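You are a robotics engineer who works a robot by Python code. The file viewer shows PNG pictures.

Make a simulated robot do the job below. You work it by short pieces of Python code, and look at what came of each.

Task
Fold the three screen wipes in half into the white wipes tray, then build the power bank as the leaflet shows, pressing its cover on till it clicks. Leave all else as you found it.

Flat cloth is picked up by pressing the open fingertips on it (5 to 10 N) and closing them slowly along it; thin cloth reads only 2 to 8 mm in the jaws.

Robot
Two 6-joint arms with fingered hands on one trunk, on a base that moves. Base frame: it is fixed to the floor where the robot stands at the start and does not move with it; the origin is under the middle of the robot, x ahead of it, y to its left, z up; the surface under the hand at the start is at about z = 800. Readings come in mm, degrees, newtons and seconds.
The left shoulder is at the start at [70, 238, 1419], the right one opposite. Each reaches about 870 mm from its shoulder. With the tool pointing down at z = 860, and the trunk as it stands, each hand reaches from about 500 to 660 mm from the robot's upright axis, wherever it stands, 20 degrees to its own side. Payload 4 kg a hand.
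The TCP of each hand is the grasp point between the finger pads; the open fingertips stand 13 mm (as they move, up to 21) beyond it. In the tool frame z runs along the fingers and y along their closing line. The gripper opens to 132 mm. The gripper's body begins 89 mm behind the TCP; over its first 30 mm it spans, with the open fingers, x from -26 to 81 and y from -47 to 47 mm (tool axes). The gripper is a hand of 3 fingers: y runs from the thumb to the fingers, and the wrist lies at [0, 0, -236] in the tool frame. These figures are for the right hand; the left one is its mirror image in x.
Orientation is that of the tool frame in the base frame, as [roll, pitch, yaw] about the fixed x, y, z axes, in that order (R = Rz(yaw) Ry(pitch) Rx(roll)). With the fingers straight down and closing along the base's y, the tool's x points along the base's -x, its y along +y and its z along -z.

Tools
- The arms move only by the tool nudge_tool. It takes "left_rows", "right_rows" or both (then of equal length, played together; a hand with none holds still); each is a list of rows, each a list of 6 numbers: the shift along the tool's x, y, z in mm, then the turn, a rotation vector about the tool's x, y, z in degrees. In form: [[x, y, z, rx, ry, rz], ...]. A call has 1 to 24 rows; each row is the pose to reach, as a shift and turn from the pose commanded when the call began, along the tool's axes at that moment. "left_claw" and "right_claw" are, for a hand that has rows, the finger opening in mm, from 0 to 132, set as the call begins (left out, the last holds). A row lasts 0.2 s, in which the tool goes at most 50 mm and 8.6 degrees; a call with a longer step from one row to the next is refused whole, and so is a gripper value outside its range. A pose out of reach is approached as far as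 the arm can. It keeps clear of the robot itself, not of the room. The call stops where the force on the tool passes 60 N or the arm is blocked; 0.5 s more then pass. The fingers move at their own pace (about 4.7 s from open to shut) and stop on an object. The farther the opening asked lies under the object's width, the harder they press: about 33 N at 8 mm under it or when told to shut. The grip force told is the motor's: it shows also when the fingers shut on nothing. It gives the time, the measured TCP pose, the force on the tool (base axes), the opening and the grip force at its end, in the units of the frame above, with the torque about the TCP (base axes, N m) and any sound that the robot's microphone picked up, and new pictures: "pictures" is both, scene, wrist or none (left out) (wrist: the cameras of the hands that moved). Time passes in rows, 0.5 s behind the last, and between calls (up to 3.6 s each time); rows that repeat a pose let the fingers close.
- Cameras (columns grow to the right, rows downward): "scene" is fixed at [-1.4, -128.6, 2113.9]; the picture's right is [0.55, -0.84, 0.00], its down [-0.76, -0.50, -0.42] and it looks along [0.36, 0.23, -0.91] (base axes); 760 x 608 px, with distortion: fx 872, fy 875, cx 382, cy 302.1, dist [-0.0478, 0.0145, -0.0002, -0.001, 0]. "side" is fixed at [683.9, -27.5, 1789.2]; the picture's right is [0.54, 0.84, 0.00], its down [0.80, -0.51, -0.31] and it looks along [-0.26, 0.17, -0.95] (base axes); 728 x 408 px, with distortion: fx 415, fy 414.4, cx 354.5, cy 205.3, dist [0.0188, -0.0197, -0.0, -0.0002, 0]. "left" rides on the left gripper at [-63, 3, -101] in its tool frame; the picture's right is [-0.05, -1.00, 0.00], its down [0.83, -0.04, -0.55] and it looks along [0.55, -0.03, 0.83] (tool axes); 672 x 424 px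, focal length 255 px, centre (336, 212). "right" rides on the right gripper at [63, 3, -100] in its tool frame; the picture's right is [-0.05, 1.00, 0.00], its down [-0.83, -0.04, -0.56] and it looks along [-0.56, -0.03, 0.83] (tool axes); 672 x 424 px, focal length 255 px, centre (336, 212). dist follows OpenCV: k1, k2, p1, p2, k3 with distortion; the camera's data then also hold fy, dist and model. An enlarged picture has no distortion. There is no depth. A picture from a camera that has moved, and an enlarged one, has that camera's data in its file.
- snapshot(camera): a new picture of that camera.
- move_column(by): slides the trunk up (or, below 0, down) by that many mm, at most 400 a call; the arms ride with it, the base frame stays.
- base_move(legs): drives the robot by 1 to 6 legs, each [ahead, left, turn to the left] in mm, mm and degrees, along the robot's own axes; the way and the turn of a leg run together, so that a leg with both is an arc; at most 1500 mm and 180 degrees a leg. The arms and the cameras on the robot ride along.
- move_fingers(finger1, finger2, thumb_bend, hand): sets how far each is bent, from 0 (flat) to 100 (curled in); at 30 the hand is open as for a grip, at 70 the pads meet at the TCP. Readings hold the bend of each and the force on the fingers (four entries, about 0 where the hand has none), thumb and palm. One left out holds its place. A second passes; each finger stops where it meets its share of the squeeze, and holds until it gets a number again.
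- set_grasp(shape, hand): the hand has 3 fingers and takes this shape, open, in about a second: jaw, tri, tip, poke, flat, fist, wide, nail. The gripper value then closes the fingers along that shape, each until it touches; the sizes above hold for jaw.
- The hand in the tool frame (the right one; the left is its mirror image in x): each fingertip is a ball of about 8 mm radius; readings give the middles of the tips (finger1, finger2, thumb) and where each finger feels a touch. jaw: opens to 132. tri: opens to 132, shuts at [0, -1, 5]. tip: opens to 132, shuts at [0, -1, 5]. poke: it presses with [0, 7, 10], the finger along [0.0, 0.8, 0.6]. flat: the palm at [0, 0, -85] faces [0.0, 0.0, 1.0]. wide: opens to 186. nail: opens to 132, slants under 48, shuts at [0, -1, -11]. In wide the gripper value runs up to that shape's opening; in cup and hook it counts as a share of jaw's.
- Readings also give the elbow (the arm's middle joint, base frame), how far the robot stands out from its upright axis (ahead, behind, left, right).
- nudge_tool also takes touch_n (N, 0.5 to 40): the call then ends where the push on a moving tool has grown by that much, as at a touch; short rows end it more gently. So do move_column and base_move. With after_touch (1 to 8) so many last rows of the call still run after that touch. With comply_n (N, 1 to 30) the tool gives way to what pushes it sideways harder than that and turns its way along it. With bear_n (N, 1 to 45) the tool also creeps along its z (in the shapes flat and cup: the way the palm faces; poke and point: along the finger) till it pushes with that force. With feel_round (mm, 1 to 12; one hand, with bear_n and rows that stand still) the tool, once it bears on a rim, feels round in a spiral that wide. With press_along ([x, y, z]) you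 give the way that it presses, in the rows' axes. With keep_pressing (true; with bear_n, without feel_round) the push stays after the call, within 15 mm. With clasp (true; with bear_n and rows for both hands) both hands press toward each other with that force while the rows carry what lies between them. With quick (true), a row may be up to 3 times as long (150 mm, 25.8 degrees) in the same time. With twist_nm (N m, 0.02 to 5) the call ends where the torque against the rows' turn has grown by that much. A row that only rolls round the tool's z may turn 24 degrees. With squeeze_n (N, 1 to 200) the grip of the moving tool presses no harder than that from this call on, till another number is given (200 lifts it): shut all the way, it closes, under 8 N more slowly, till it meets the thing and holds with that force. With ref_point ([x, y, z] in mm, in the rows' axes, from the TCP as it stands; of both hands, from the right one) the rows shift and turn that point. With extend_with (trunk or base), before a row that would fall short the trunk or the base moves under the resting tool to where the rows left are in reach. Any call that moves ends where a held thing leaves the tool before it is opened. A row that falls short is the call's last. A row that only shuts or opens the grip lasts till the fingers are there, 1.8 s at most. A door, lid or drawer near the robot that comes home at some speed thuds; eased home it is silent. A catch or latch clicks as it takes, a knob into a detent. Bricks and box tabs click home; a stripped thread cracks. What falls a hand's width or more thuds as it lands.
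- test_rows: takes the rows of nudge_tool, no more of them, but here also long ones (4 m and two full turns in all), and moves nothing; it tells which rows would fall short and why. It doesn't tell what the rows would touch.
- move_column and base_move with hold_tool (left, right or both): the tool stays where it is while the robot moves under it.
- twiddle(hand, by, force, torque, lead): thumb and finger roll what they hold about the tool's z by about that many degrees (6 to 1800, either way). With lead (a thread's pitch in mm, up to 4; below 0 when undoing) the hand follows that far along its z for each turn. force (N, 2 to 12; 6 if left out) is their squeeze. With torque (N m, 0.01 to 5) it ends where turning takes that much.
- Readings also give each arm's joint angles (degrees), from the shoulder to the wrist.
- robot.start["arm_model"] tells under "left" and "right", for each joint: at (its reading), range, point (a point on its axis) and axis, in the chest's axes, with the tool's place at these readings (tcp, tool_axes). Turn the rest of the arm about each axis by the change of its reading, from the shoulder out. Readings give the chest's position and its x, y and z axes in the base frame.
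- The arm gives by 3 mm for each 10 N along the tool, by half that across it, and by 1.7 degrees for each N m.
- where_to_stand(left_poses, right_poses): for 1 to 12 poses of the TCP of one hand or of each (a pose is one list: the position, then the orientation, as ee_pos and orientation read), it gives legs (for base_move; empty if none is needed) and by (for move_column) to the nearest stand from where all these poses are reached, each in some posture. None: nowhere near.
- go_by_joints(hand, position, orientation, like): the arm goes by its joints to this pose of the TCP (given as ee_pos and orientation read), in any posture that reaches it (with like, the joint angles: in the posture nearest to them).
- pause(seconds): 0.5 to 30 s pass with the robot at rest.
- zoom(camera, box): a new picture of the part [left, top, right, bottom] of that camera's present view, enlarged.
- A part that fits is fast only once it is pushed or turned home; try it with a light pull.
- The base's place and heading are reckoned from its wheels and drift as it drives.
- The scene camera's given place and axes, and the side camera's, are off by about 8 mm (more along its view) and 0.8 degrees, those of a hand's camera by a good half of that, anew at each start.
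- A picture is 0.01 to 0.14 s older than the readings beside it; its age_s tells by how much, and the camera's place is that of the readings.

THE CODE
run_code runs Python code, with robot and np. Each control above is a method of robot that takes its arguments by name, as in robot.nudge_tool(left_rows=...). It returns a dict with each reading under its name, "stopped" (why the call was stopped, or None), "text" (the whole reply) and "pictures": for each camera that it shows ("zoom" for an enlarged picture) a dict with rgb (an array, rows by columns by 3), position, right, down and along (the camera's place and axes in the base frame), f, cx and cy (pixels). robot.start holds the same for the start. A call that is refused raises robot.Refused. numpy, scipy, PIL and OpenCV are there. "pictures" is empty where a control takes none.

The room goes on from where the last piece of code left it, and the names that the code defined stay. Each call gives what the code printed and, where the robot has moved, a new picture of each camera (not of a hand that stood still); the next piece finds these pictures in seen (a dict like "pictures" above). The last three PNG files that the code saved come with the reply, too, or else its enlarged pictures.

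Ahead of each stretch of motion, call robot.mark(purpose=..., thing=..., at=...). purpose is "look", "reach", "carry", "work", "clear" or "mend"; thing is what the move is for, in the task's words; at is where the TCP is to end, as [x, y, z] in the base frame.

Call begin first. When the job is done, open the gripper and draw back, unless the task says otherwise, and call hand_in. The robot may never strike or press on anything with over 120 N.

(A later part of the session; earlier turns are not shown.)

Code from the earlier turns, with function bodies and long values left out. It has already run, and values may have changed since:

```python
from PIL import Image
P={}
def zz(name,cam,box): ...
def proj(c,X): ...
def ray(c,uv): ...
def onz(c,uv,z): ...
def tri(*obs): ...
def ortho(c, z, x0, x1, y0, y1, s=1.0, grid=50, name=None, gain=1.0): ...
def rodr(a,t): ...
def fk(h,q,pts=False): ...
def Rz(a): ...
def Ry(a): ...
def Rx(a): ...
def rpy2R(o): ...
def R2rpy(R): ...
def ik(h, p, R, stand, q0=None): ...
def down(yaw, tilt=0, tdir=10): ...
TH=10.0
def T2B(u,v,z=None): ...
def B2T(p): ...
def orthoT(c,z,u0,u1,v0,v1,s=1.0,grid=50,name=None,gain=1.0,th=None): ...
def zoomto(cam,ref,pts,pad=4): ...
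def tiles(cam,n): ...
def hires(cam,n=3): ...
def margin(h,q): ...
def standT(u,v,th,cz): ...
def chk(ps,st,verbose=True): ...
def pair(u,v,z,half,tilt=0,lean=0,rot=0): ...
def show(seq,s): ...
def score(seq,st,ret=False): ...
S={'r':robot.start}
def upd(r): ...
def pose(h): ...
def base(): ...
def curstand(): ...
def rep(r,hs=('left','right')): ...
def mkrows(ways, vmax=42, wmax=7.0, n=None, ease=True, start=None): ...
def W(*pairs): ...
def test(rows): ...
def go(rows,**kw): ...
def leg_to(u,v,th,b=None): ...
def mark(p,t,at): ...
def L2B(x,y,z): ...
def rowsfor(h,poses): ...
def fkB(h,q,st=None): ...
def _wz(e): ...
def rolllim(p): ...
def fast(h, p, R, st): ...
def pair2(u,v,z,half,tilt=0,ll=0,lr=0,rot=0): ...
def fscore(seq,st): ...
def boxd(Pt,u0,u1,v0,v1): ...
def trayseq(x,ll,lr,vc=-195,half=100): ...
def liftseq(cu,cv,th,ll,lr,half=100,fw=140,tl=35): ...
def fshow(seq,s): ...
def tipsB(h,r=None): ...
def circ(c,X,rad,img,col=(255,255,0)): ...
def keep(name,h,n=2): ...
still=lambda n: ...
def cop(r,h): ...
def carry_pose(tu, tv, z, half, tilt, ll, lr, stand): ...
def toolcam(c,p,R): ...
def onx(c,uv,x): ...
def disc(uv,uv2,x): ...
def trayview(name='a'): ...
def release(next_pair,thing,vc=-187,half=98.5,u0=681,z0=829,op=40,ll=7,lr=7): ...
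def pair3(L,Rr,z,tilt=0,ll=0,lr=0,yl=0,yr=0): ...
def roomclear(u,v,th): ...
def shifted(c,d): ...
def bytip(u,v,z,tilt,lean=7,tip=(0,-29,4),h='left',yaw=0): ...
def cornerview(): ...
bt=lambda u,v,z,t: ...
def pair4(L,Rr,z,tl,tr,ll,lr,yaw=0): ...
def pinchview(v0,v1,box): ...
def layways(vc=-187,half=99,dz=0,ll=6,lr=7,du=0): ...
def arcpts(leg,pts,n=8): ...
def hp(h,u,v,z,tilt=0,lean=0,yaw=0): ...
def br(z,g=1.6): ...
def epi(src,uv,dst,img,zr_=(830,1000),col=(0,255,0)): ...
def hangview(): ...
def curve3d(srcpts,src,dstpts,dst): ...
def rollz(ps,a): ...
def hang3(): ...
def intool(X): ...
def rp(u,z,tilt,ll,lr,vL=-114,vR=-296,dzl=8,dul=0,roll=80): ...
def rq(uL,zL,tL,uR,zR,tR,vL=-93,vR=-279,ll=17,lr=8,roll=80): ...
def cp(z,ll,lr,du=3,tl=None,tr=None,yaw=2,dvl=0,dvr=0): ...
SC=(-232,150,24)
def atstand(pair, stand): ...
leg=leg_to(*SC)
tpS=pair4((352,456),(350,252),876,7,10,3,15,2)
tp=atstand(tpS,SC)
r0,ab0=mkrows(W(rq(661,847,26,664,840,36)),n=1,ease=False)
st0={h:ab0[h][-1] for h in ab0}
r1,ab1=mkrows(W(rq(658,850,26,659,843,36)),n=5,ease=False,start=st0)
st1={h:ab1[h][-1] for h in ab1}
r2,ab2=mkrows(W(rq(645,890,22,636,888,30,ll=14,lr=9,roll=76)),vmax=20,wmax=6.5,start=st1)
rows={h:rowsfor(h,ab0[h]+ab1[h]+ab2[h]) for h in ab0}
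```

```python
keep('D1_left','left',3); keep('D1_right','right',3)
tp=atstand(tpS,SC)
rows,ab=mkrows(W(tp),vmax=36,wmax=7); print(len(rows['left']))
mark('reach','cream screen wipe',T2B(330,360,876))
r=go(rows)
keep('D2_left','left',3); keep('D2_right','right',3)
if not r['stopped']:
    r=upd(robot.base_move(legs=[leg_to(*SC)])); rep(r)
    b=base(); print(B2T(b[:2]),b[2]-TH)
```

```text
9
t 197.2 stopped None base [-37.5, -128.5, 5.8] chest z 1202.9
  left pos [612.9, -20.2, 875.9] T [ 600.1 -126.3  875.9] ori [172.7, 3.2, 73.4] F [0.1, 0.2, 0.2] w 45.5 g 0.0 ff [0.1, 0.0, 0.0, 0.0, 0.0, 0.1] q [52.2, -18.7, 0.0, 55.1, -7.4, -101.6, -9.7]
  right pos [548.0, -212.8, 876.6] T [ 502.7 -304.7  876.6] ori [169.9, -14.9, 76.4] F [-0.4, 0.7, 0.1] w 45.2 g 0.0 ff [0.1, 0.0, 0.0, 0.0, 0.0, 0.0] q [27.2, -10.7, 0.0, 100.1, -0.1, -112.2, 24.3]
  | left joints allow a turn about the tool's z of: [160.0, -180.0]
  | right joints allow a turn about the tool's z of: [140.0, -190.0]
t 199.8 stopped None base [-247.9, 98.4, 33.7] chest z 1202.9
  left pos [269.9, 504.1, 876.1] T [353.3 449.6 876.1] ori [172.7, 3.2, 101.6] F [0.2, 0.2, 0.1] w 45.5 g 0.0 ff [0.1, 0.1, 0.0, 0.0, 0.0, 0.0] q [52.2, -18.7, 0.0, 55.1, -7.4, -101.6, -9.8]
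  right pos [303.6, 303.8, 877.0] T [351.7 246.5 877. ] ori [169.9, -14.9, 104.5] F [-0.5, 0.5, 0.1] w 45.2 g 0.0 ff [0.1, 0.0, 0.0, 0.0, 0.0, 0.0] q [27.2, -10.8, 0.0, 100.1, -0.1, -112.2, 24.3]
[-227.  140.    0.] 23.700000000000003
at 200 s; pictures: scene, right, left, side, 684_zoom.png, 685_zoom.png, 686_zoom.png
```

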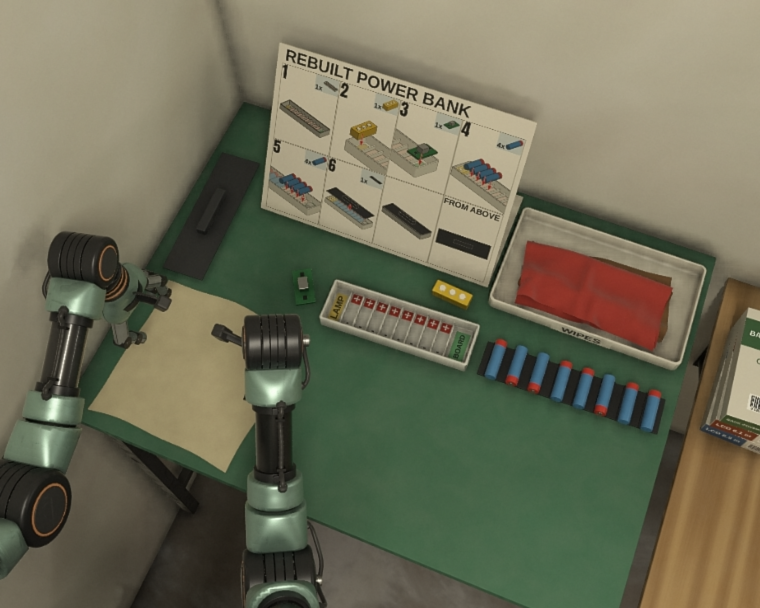

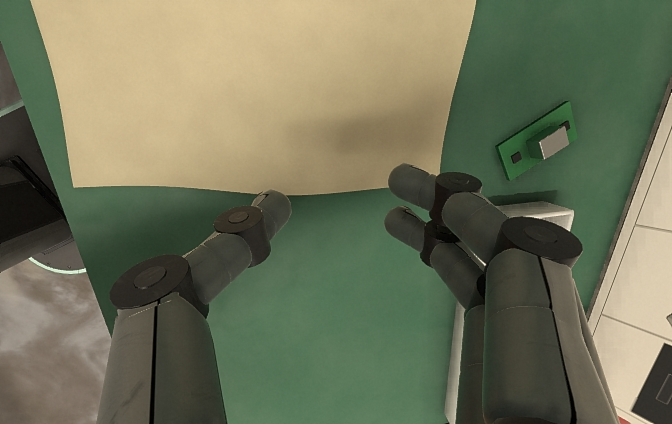

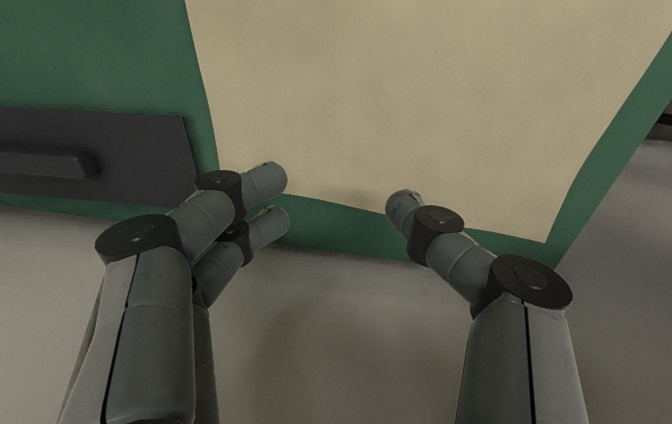

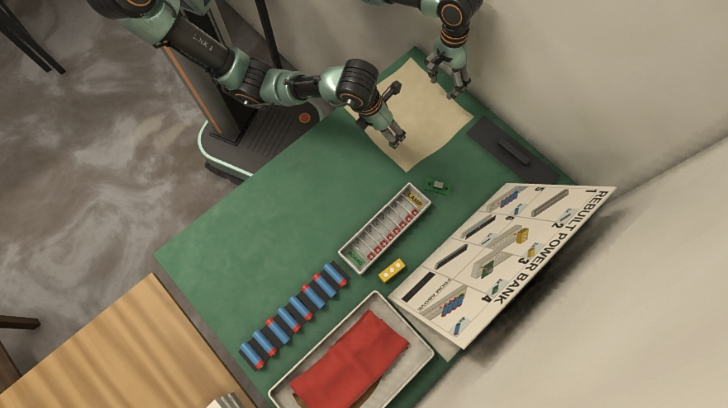

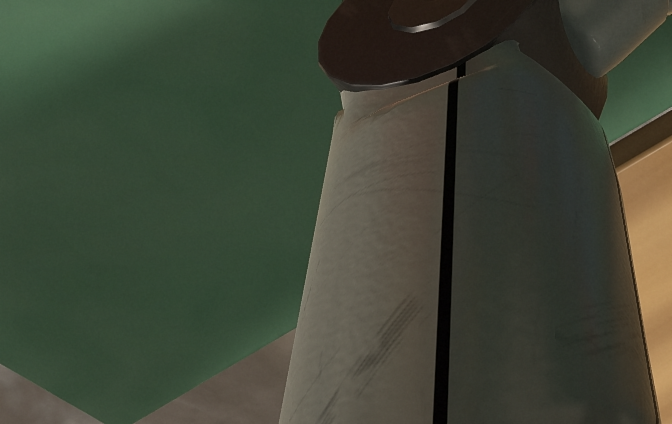

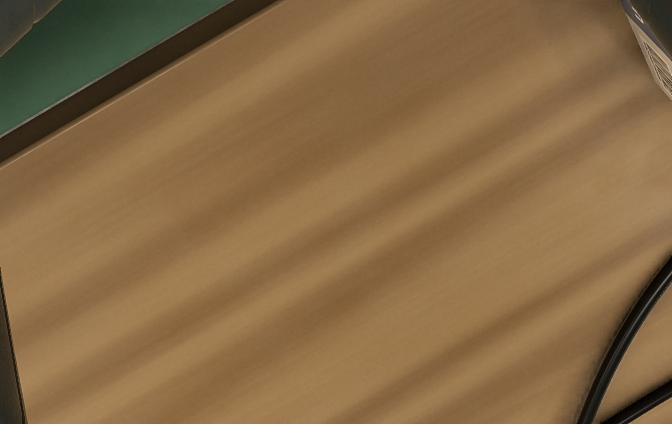

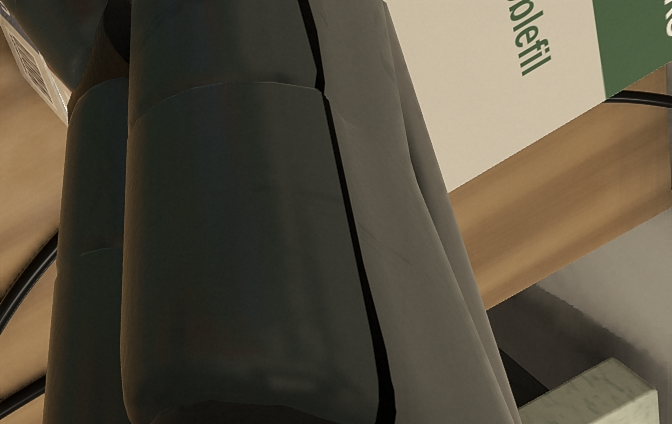

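```python
cl=keep('E1_left','left',3); cr=keep('E1_right','right',3)
Image.fromarray(np.hstack([orthoT(cl,802,170,500,330,560,2.2,gain=1.3),orthoT(cr,802,170,500,200,400,2.2,gain=1.3)])).save('b.png')
trayview('a')
P['H3_scene']=hires('scene',3); P['H3_side']=hires('side',3)
Image.fromarray(np.hstack([orthoT(cl,802,170,500,330,560,2.2,gain=1.3),orthoT(cr,802,170,500,200,400,2.2,gain=1.3)])).save('b.png')
```

```text
at 200 s; pictures: a.png, b.png
```

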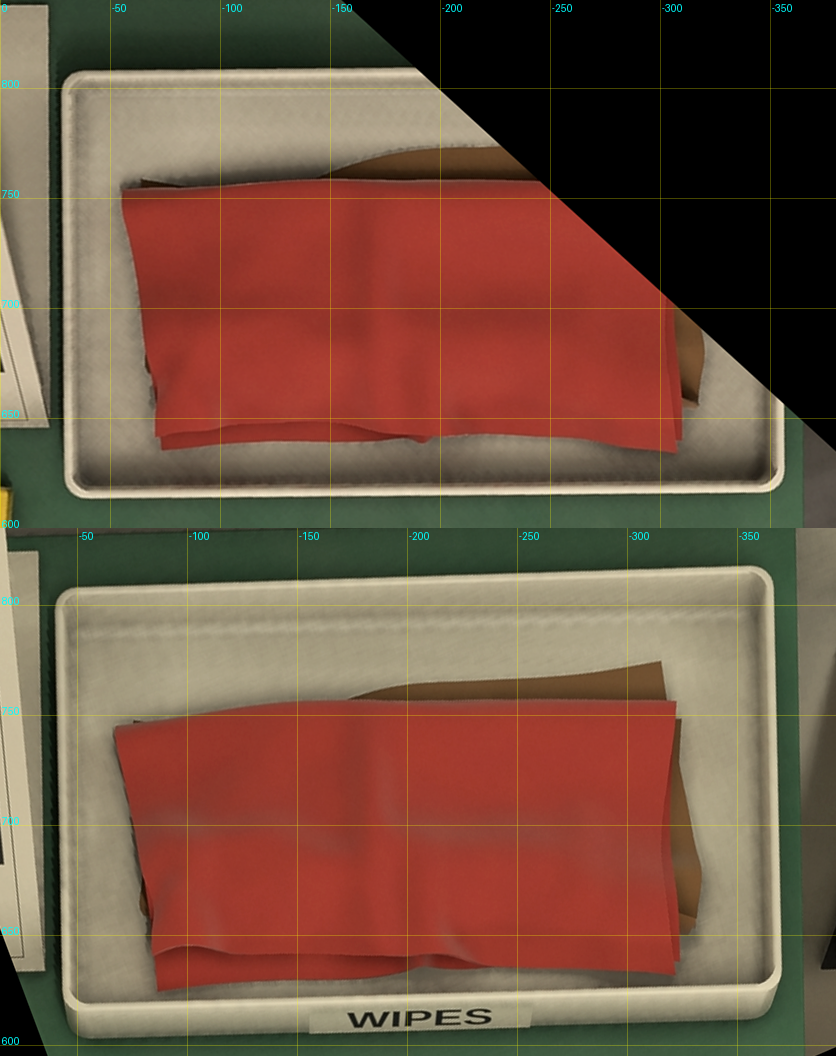

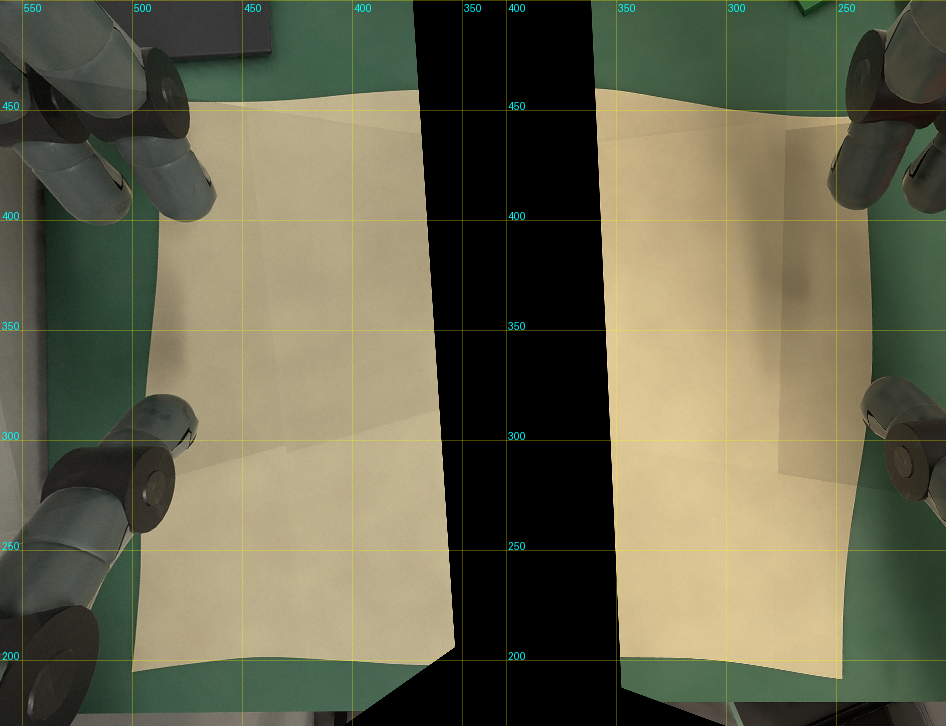

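```python
def cp(z,ll,lr,du=3,tl=None,tr=None,yaw=1.7,dvl=0,dvr=0):
    f=lambda l: l*0.19
    return pair4((327+du,462+dvl),(321+du,261+dvr),z,f(ll) if tl is None else tl,f(lr) if tr is None else tr,ll,lr,yaw)
st=(-227,140,23.7,1202.9)
for ll,lr in [(1,10),(1,12),(2,14)]:
    fshow([cp(821,ll,lr),cp(808,ll,lr)],st)
    rows,ab=mkrows(W(cp(821,ll,lr),cp(808,ll,lr)),vmax=20); t=robot.test_rows(left_rows=rows['left'],right_rows=rows['right']); print(ll,lr,t['text'][:300])
```

```text
[('l', array([ 52.8, -16.7,  44. ,  98. ,   1.9])), ('r', array([ 26.6, -14.9,  89.5, 110.4,  -3.7]))]
    [('l', array([ 52.7, -16.5,  41.9,  95.8,   2.1])), ('r', array([ 25.7, -14.7,  88.3, 108.4,  -3.7]))]
1 10 right hand would fall short: row 2, 3, 4, 5, 6 (row 2: the arm would meet the robot's body; short by 13.0 mm and 2.0 degrees; the last pose is in reach with the trunk moved by 200.0 mm; with extend_with the robot looks for a place from which the rows are in reach)
left fingertips at the last pose, a
    [('l', array([ 52.8, -16.7,  44. ,  98. ,   1.9])), ('r', array([ 25.7, -14.1,  90.8, 109.7,  -3.1]))]
    [('l', array([ 52.7, -16.5,  41.9,  95.8,   2.1])), ('r', array([ 24.8, -13.8,  89.7, 107.7,  -3.1]))]
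1 12 right hand would fall short: row 2, 3, 4, 5, 6 (row 2: the arm would meet the robot's body; short by 12.0 mm and 1.0 degrees; the last pose is in reach with the trunk moved by 150.0 mm; with extend_with the robot looks for a place from which the rows are in reach)
left fingertips at the last pose, a
    [('l', array([ 52.8, -16.3,  44.2,  98.1,   2.3])), ('r', array([ 24.8, -13.2,  92.1, 108.9,  -2.5]))]
    [('l', array([ 52.7, -16.1,  42.1,  95.9,   2.5])), ('r', array([ 23.9, -12.9,  90.9, 106.8,  -2.5]))]
2 14 right hand would fall short: row 2, 3, 4, 5, 6 (row 2: the arm would meet the robot's body; short by 9.0 mm and 1.0 degrees; the last pose is in reach with the trunk moved by 150.0 mm; with extend_with the robot looks for a place from which the rows are in reach)
left fingertips at the last pose, as
at 200 s; pictures: scene, side
```

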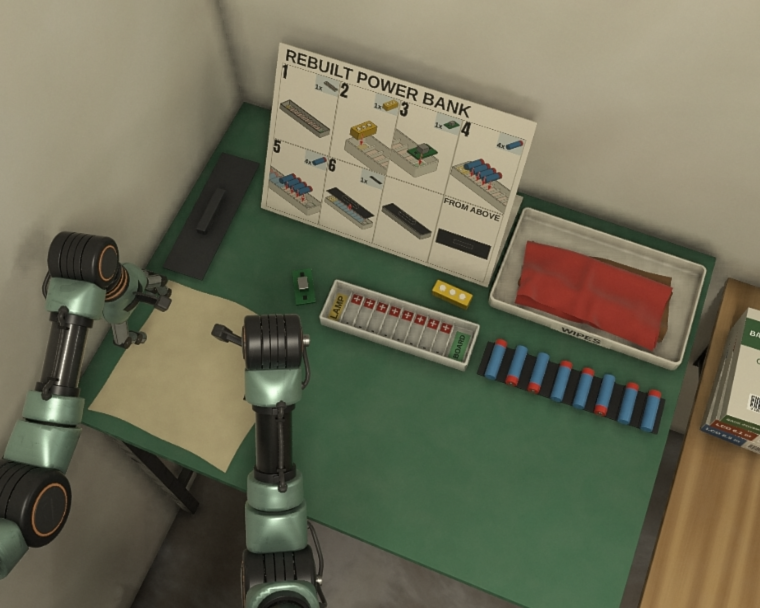

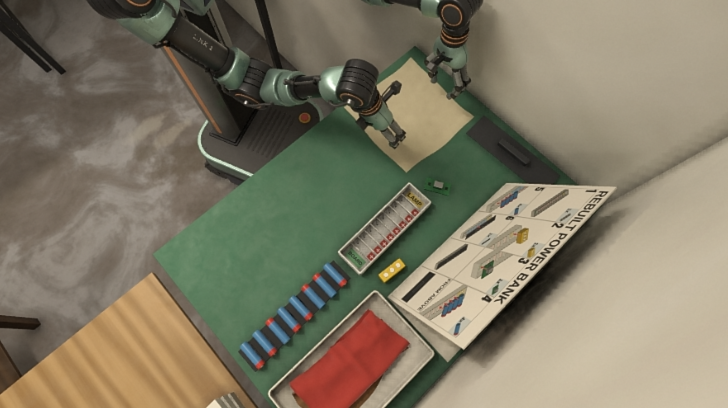

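```python
best=[]
for u in range(-240,-220,2):
  for v in range(135,185,3):
    for th in np.arange(21,28,0.5):
      rc_=roomclear(u,v,th)
      if rc_<14: continue
      for ll,lr in [(2,10),(2,12),(2,14)]:
        s=fscore([cp(810,ll,lr),cp(835,ll,lr)],standT(u,v,th,1202.9))
        best.append((s,u,v,th,ll,lr,rc_))
for lr in (10,12,14):
    for rcm in (14,20):
        b=max(x for x in best if x[5]==lr and x[6]>=rcm); print(np.round(b,1)); fshow([cp(810,b[4],b[5])],b[1:4]+(1202.9,))
```

```text
[   0.5 -240.   153.    24.5    2.    10.    15.5]
    [('l', array([ 58.5, -17.8,  31.1,  90.9,   0.7])), ('r', array([ 26.5, -10.7,  88.4, 109.2,   0.5]))]
[   0.2 -234.   144.    26.     2.    10.    20.6]
    [('l', array([ 59.3, -18.3,  29.4,  90.1,   0.4])), ('r', array([ 25.5, -10.4,  90.2, 109.7,   0.5]))]
[   0.9 -240.   156.    24.     2.    12.    15.9]
    [('l', array([ 57.3, -17.7,  33.5,  92. ,   1.1])), ('r', array([ 25.7, -10. ,  89.6, 108.4,   0.9]))]
[   0.7 -234.   147.    25.5    2.    12.    20.9]
    [('l', array([ 58. , -18.2,  32. ,  91.3,   0.8])), ('r', array([ 24.6,  -9.8,  91.3, 108.8,   0.8]))]
[   1.2 -240.   159.    23.5    2.    14.    16.2]
    [('l', array([ 56.1, -17.6,  35.6,  93. ,   1.5])), ('r', array([ 24.8,  -9.4,  90.6, 107.5,   1.4]))]
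[   0.9 -234.   147.    25.     2.    14.    21.2]
    [('l', array([ 57. , -17.8,  33.9,  92.2,   1.2])), ('r', array([ 23.9,  -9.5,  92. , 107.7,   0.9]))]
at 200 s; pictures: none, as the robot has not moved
```

```python
SC2=(-234,147,25.3)
tp=atstand(cp(832,2,13,dvl=-3,dvr=-2),SC2); print({h:B2T(tp[h][0]) for h in tp})
rows,ab=mkrows(W(tp),vmax=24); t=robot.test_rows(left_rows=rows['left'],right_rows=rows['right']); print(t['text'][:200])
if 'every row' in t['text']:
    mark('reach','cream screen wipe',T2B(327,361,821))
    r=go(rows)
    r=upd(robot.base_move(legs=[leg_to(*SC2)])); rep(r)
    b=base(); print(B2T(b[:2]),b[2]-TH)
    cl=keep('E2_left','left',2); cr=keep('E2_right','right',2)
    Image.fromarray(np.hstack([orthoT(cl,802,170,500,330,560,2.2,gain=1.3),orthoT(cr,802,170,500,200,400,2.2,gain=1.3)])).save('b.png')
```

```text
{'left': array([345.4, 436.1, 832. ]), 'right': array([333.9, 236.3, 832. ])}
every row is in reach
left fingertips at the last pose, as now bent (base frame): [[297.0, 483.0, 828.0], [292.0, 506.0, 827.0], [233.0, 484.0, 828.0]]
right fingertips at the last pose, as now bent (
t 201.0 stopped None base [-248.0, 98.5, 33.6] chest z 1202.9
  left pos [264.9, 489.0, 831.9] T [345.8 435.6 831.9] ori [179.7, 2.2, 100.2] F [0.4, -0.3, 0.1] w 45.5 g 0.1 ff [0.0, 0.0, 0.1, 0.0, 0.0, 0.0] q [56.0, -19.4, 0.0, 39.9, -8.6, -97.2, -8.5]
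  right pos [288.0, 290.4, 831.9] T [334.1 236.  831.9] ori [177.7, -13.2, 100.4] F [-0.6, 0.6, 0.2] w 45.2 g 0.2 ff [0.1, 0.0, 0.1, 0.0, 0.0, 0.0] q [25.1, -9.1, 0.0, 95.5, 2.7, -112.6, 28.1]
  | left joints allow a turn about the tool's z of: [160.0, -180.0]
  | right joints allow a turn about the tool's z of: [140.0, -200.0]
t 202.2 stopped None base [-258.7, 109.4, 35.5] chest z 1202.9
  left pos [244.4, 510.3, 832.0] T [329.3 460.1 832. ] ori [179.7, 2.2, 102.0] F [0.1, 0.2, 0.2] w 45.5 g 0.0 ff [0.1, 0.1, 0.1, 0.0, 0.0, 0.1] q [56.0, -19.4, 0.0, 40.1, -8.6, -97.3, -8.5]
  right pos [273.8, 312.3, 832.1] T [323.9 260.  832.1] ori [177.6, -13.2, 102.2] F [-0.5, 0.5, 0.1] w 45.2 g 0.1 ff [0.0, 0.0, 0.1, 0.0, 0.0, 0.0] q [25.1, -9.0, 0.0, 95.5, 2.7, -112.6, 28.1]
[-235.8  152.7    0. ] 25.5
at 202 s; pictures: scene, right, left, side, b.png
```

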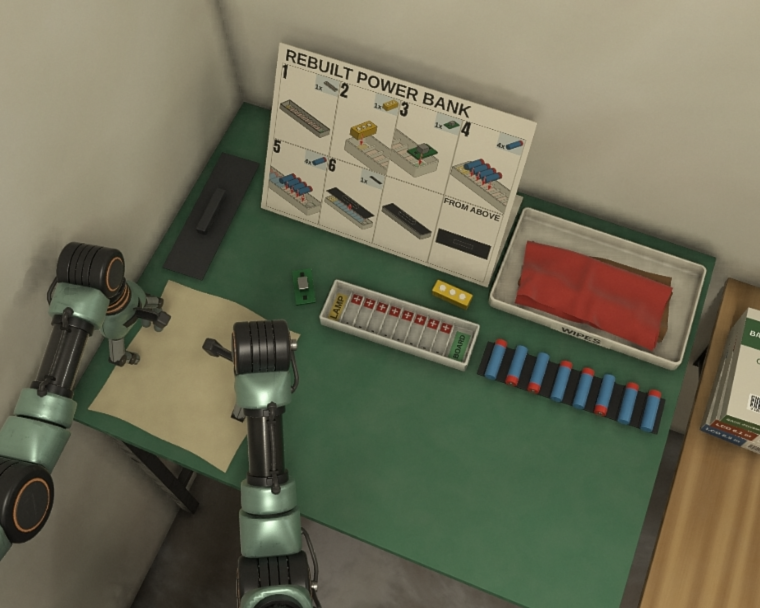

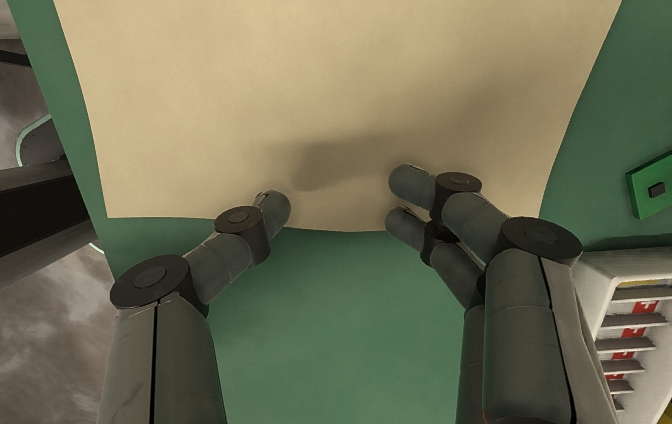

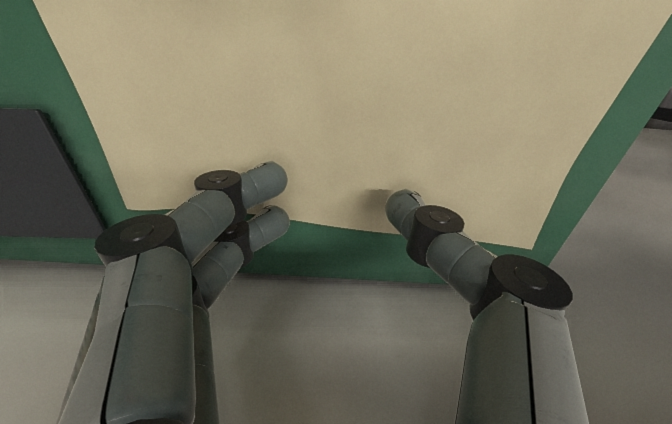

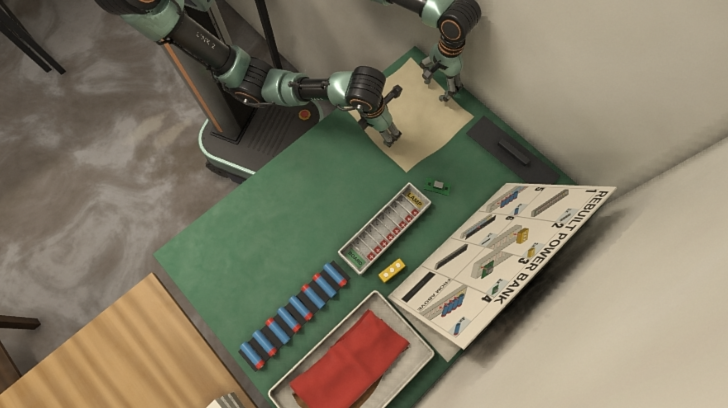

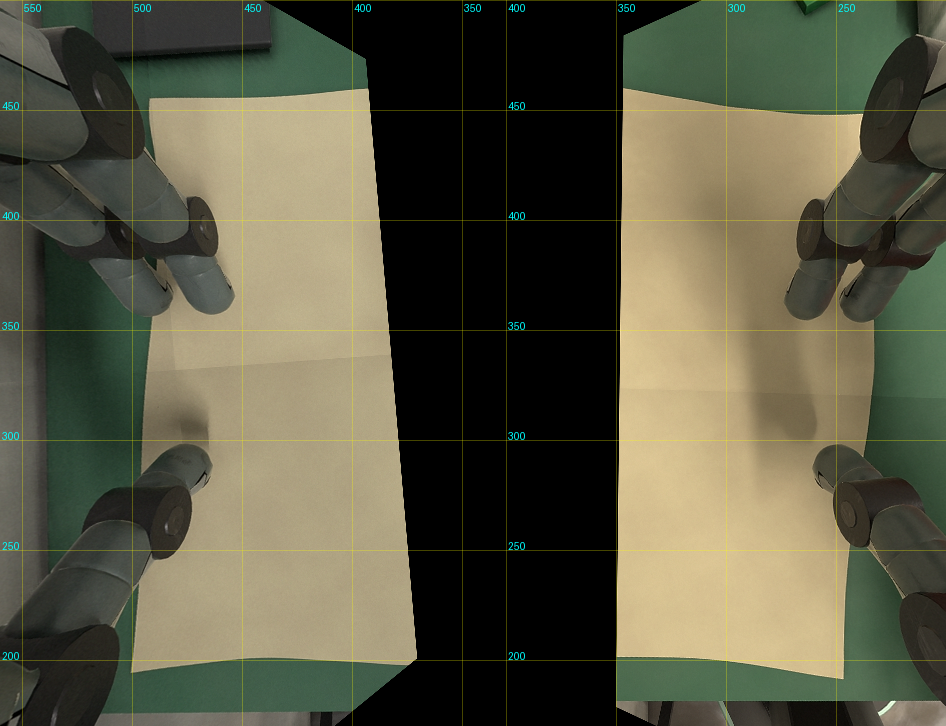

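```python
st=curstand(); stT=(*B2T(st[:2])[:2],st[2]-TH,st[3])
tg=pair4((331,461),(324.5,262),820,0.4,2.4,2,12,1.8)
fshow([tg,pair4((331,461),(324.5,262),808,0.4,2.4,2,12,1.8)],stT)
rows,ab=mkrows(W(tg),vmax=10,n=2,ease=False)
t=robot.test_rows(left_rows=rows['left']+rowsfor('left',[(tg['left'][0]-[0,0,12],tg['left'][1])]),right_rows=rows['right']+rowsfor('right',[(tg['right'][0]-[0,0,12],tg['right'][1])])); print(t['text'][:200])
if 'every row' in t['text']:
    r=go(rows); F0={h:(np.array(r[h+'_wrist_force']),np.array(r[h+'_moment'])) for h in ('left','right')}
    mark('work','cream screen wipe',T2B(328,361,815))
    r=go({'left':still(6),'right':still(6)},bear_n=8.5)
    for h in ('left','right'): print(h,r[h+'_moment'],F0[h],r[h+'_fingertips'],[B2T(x).round(1).tolist() for x in tipsB(h)])
```

```text
    [('l', array([ 58.5, -19. ,  32.6,  92.5,   0.7])), ('r', array([ 25.2,  -9.1,  92.5, 110.5,   1.7]))]
    [('l', array([ 59. , -18.8,  29.6,  89.9,   0.4])), ('r', array([ 24.4,  -8.9,  91.4, 108.6,   1.6]))]
every row is in reach
left fingertips at the last pose, as now bent (base frame): [[278.0, 506.0, 804.0], [273.0, 529.0, 803.0], [215.0, 505.0, 804.0]]
right fingertips at the last pose, as now bent (
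t 203.0 stopped None base [-258.7, 109.4, 35.5] chest z 1202.9
  left pos [246.1, 511.0, 819.6] T [331.1 460.5 819.6] ori [179.7, 2.2, 101.9] F [0.1, -0.1, 0.3] w 45.5 g 0.1 ff [0.0, 0.0, 0.0, 0.1, 0.1, 0.0] q [56.5, -19.0, 0.0, 36.9, -8.2, -94.7, -8.3]
  right pos [274.0, 314.2, 819.6] T [324.4 261.8 819.6] ori [177.4, -12.3, 102.3] F [-0.6, 0.5, -0.1] w 45.2 g 0.1 ff [0.1, 0.0, 0.0, 0.0, 0.1, 0.1] q [24.5, -9.8, 0.0, 94.0, 0.9, -110.7, 27.4]
  | left joints allow a turn about the tool's z of: [160.0, -180.0]
  | right joints allow a turn about the tool's z of: [140.0, -200.0]
t 204.7 stopped None base [-258.7, 109.4, 35.5] chest z 1203.0
  left pos [246.9, 510.9, 815.1] T [331.9 460.3 815.1] ori [179.3, 1.9, 102.0] F [-0.4, -0.4, 10.3] w 43.6 g 0.0 ff [0.0, 0.1, 0.1, 0.0, 2.6, 0.0] q [57.3, -18.9, 0.0, 34.5, -8.1, -92.7, -8.0]
  right pos [274.4, 314.6, 816.3] T [324.9 262.2 816.3] ori [177.5, -12.1, 102.1] F [0.7, -1.3, 7.9] w 44.6 g 0.0 ff [0.0, 0.1, 0.0, 0.0, 4.5, 0.0] q [24.8, -9.7, 0.0, 92.6, 0.8, -110.0, 27.5]
  | left joints allow a turn about the tool's z of: [160.0, -180.0]
  | right joints allow a turn about the tool's z of: [140.0, -200.0]
left [0.1, 0.03, 0.03] (array([ 0.1, -0.1,  0.3]), array([0., 0., 0.])) [[-11.9, 29.6, 5.1], [12.4, 30.8, 4.4], [-0.5, -31.0, 5.6]] [[361.9, 449.3, 810.8], [362.3, 473.6, 810.7], [301.0, 458.5, 809.1]]
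right [-0.15, -0.03, -0.02] (array([-0.6,  0.5, -0.1]), array([-0.1, -0.1, -0. ])) [[11.5, 29.8, 4.8], [-12.3, 31.3, 5.0], [-0.5, -30.8, 3.6]] [[354.4, 275.2, 815.3], [356.7, 252.1, 810.2], [294.2, 261.6, 811.4]]
at 205 s; pictures: scene, right, left, side
```

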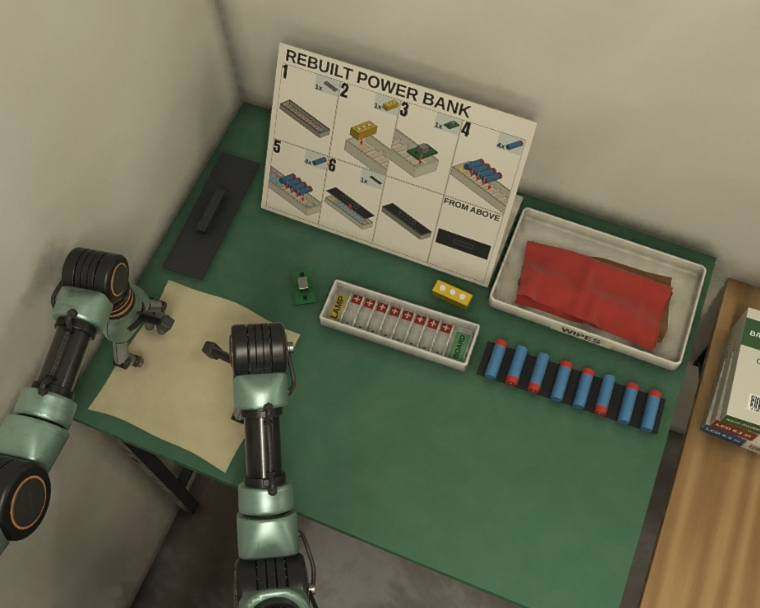

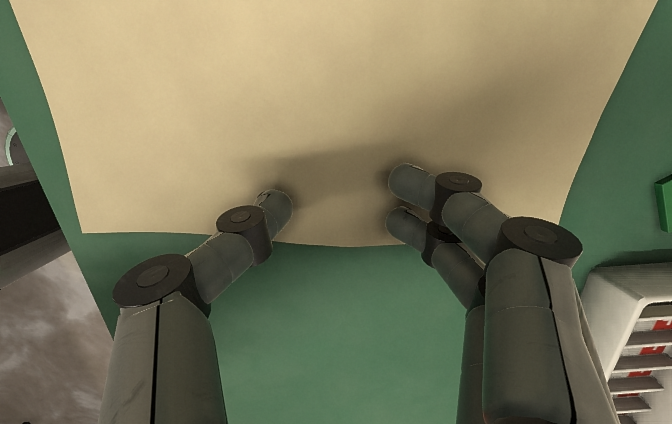

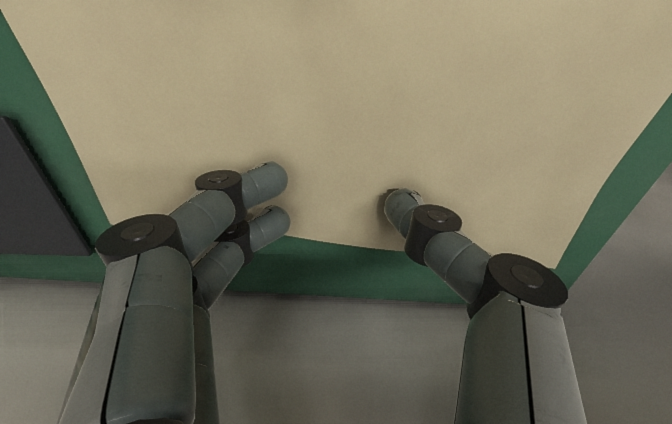

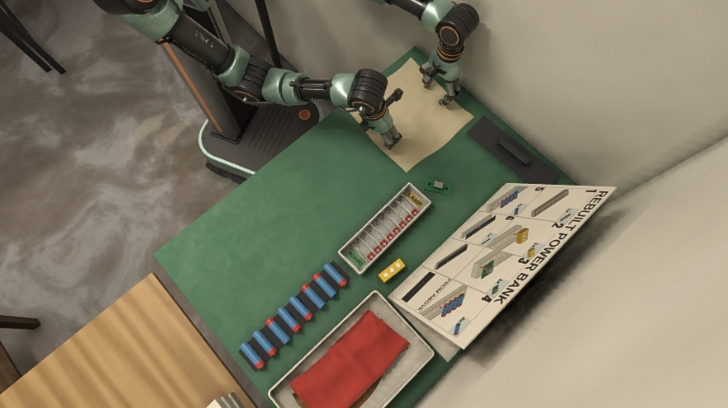

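```python
r=go({'left':still(12),'right':still(12)},bear_n=8.5,left_claw=0,right_claw=0)
for h in ('left','right'): print(h,r[h+'_fingertips'])
pinchview(200,530,[310,40,510,190])
```

```text
t 210.1 stopped None base [-258.7, 109.4, 35.5] chest z 1203.0
  left pos [245.4, 510.1, 815.7] T [330.2 459.7 815.7] ori [179.5, 2.1, 101.8] F [-4.1, -1.4, 8.5] w 0.0 g 32.9 ff [0.0, 0.0, 0.1, 0.0, 0.0, 0.1] q [57.1, -18.9, 0.0, 34.8, -8.0, -93.1, -8.2]
  right pos [274.9, 316.8, 814.3] T [325.7 264.3 814.3] ori [177.3, -12.3, 102.1] F [-0.2, 0.1, 8.5] w 0.0 g 33.0 ff [0.1, 0.0, 0.1, 0.0, 0.0, 0.1] q [24.8, -9.7, 0.0, 92.2, 1.0, -109.2, 27.6]
  | left joints allow a turn about the tool's z of: [160.0, -180.0]
  | right joints allow a turn about the tool's z of: [140.0, -200.0]
left [[-11.9, 4.5, 6.0], [11.9, 6.2, -1.7], [-0.1, -2.1, 3.1]]
right [[12.4, -0.3, 4.4], [-12.0, 15.7, 2.2], [0.0, 3.3, 1.5]]
at 210 s; pictures: scene, right, left, side, a.png, b.png
```

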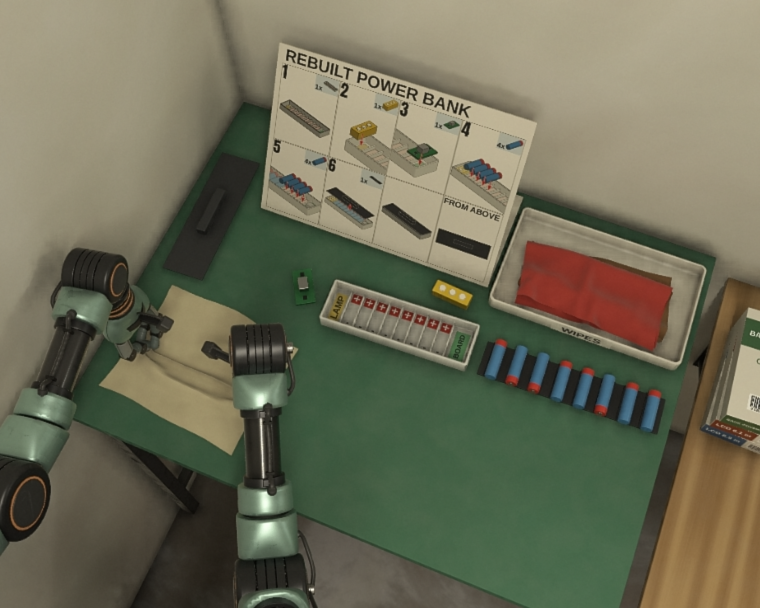

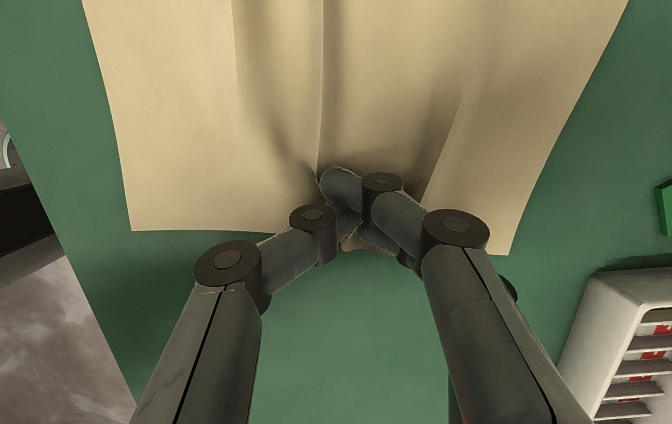

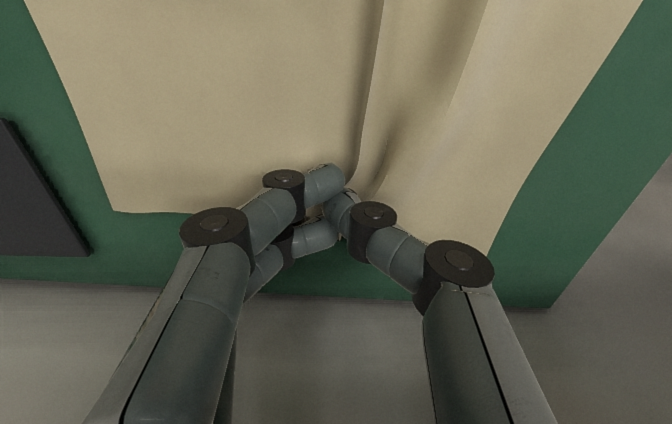

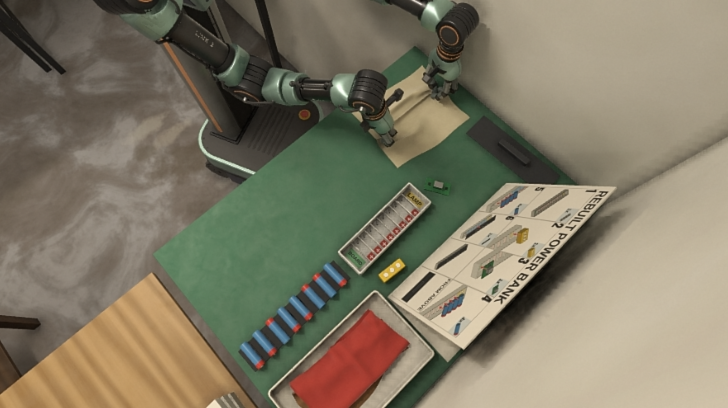

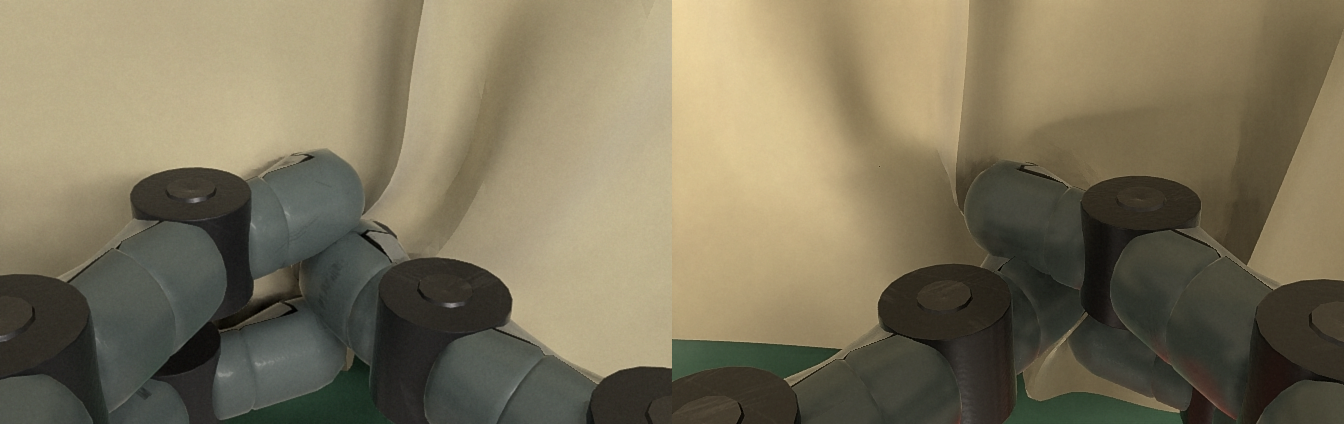

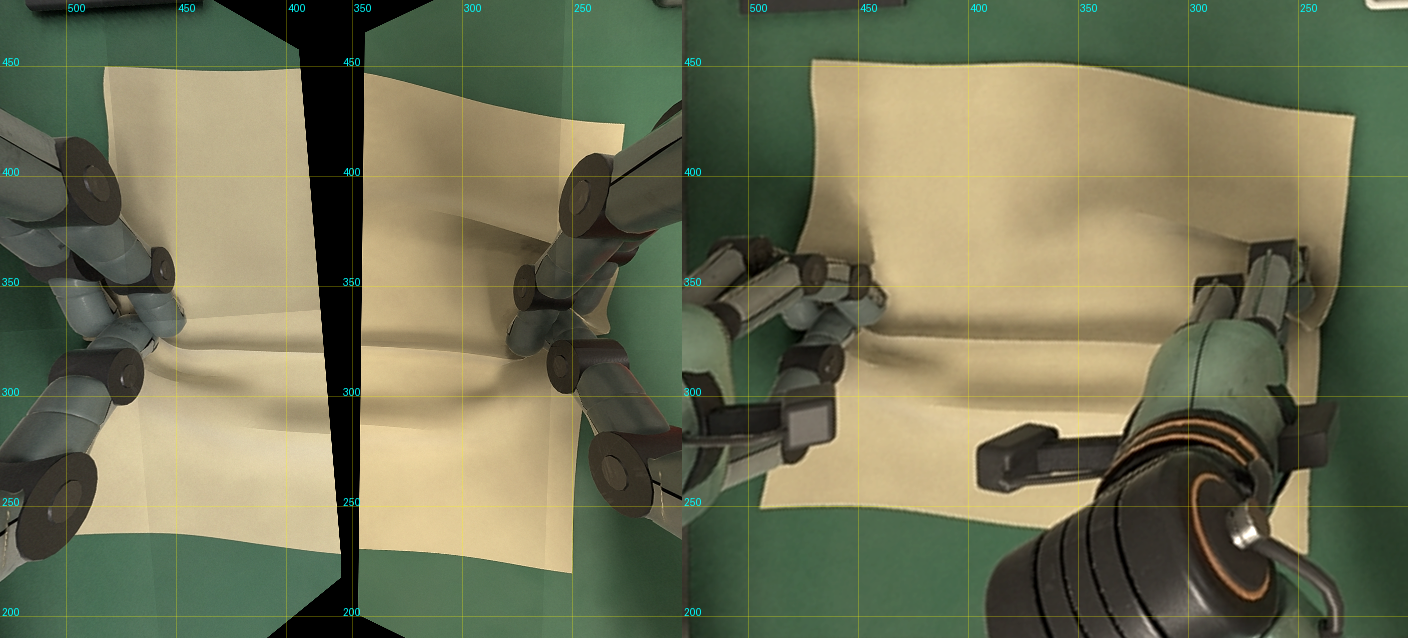

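```python
a=robot.zoom(camera='left',box=[270,150,400,270])['pictures']['zoom']; b=robot.zoom(camera='right',box=[280,150,410,270])['pictures']['zoom']
Image.fromarray(np.hstack([br(a,1.5),br(b,1.4)])).save('a.png')
z=robot.zoom(camera='scene',box=[95,300,195,390])['pictures']['zoom']; Image.fromarray(br(z,1.4)).save('b.png')
z=robot.zoom(camera='side',box=[365,70,475,160])['pictures']['zoom']; Image.fromarray(br(z,1.3)).save('c.png')
print(S['r']['text'])
```

```text
t: 210.1
left_ee_pos: [245.4, 510.1, 815.7]
left_orientation: [179.5, 2.1, 101.8]
left_wrist_force: [-4.1, -1.4, 8.5]
left_mean force: [-3.78, -1.32, 8.01]
left_moment: [-0.07, 0.06, -0.03]
left_gripper_width: 0.0
left_grip_force: 32.9
left_shape: jaw
left_bend: [71.0, 73.0, 70.0]
left_finger forces: [0.0, 0.0, 0.1, 0.0, 0.0, 0.1]
left_fingertips: [[-11.9, 4.5, 6.0], [11.9, 6.2, -1.7], [-0.1, -2.1, 3.1]]
left_joint angles: [57.1, -18.9, 0.0, 34.8, -8.0, -93.1, -8.2]
left_elbow: [-58.0, 414.0, 1064.0]
right_ee_pos: [274.9, 316.8, 814.3]
right_orientation: [177.3, -12.3, 102.1]
right_wrist_force: [-0.2, 0.1, 8.5]
right_mean force: [0.12, 0.58, 8.53]
right_moment: [-0.03, -0.12, -0.06]
right_gripper_width: 0.0
right_grip_force: 33.0
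right_shape: jaw
right_bend: [73.0, 67.0, 70.0]
right_finger forces: [0.1, 0.0, 0.1, 0.0, 0.0, 0.1]
right_fingertips: [[12.4, -0.3, 4.4], [-12.0, 15.7, 2.2], [0.0, 3.3, 1.5]]
right_joint angles: [24.8, -9.7, 0.0, 92.2, 1.0, -109.2, 27.6]
right_elbow: [36.0, 91.0, 929.0]
left joints allow a turn about the tool's z of: [160.0, -180.0]
right joints allow a turn about the tool's z of: [140.0, -200.0]
trunk travel left (down, up): [-649.0, 291.0]
robot x, y, heading: [-258.7, 109.4, 35.5]
stands out: [700.0, 250.0, 310.0, 300.0]
chest position: [-256.7, 107.1, 1203.0]
chest axes: [[0.8132, 0.582, -0.0005], [-0.582, 0.8132, -0.0001], [0.0003, 0.0003, 1.0]]
at 210 s; pictures: a.png, b.png, c.png
```

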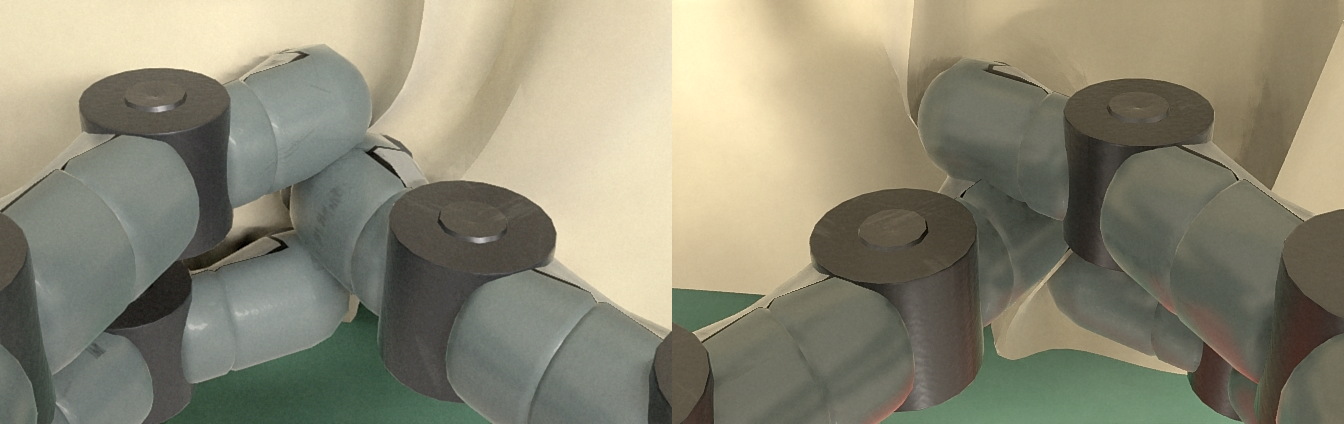

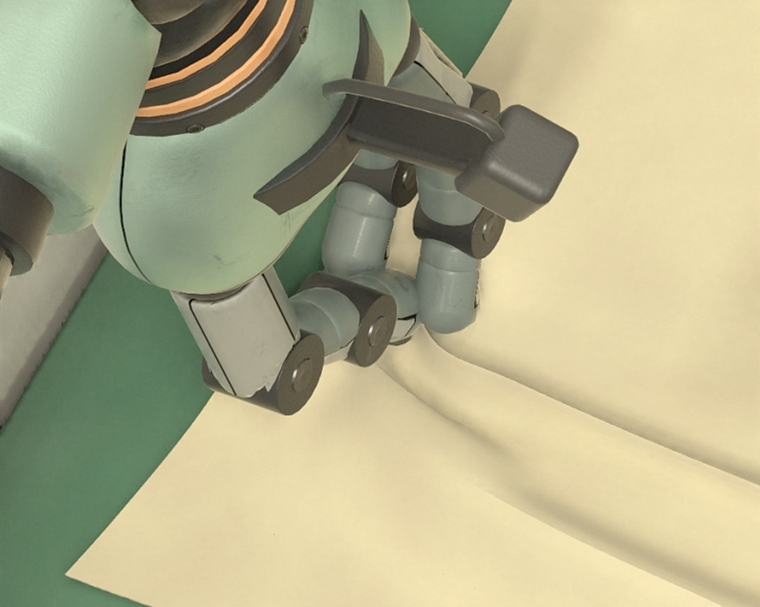

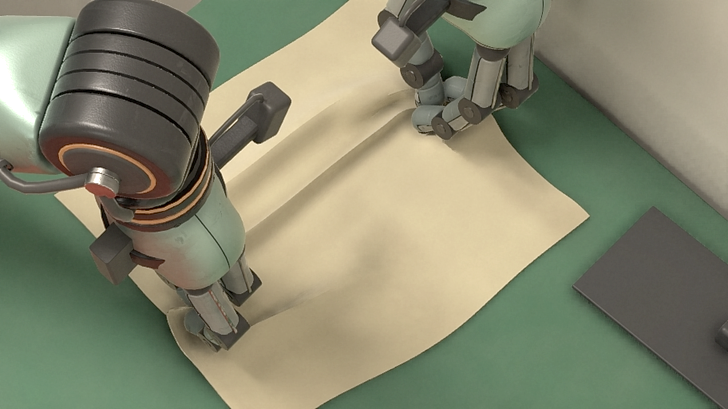

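```python
tg=pair4((331,460),(325,263),831,0.4,2.4,2,12,1.8); tg['right']=(tg['right'][0]+[0,0,2],tg['right'][1])
rows,ab=mkrows(W(tg),n=3,ease=False)
for h in rows: rows[h]=rows[h]+[rows[h][-1]]*6
mark('mend','cream screen wipe',tg['left'][0])
r=go(rows,left_claw=50)
for h in ('left','right'): print(h,r[h+'_fingertips'])
pinchview(200,530,[310,40,510,190])
z=robot.zoom(camera='scene',box=[70,270,320,480])['pictures']['zoom']; Image.fromarray(br(z,1.2)).save('c.png')
```

```text
t 212.0 stopped None base [-258.8, 109.4, 35.5] chest z 1202.9
  left pos [247.7, 511.3, 826.8] T [332.7 460.5 826.8] ori [179.5, 2.0, 101.9] F [0.1, 0.1, 0.0] w 50.2 g 0.2 ff [0.1, 0.0, 0.1, 0.1, 0.1, 0.1] q [56.9, -19.2, 0.0, 37.5, -8.4, -95.4, -8.3]
  right pos [274.0, 315.4, 827.2] T [324.6 263.  827.2] ori [177.7, -11.6, 102.6] F [-0.5, 0.3, 0.1] w 0.0 g 14.6 ff [0.1, 0.1, 0.0, 0.1, 0.0, 0.1] q [25.6, -10.2, 0.0, 93.8, 0.1, -112.2, 27.1]
  | left joints allow a turn about the tool's z of: [160.0, -180.0]
  | right joints allow a turn about the tool's z of: [140.0, -200.0]
left [[-11.9, 33.6, 5.1], [12.9, 32.9, 4.8], [-0.1, -33.8, 4.2]]
right [[12.2, -5.0, 3.2], [-11.8, 16.9, 2.7], [-0.5, 5.5, 0.1]]
at 212 s; pictures: scene, right, left, side, a.png, b.png, c.png
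```

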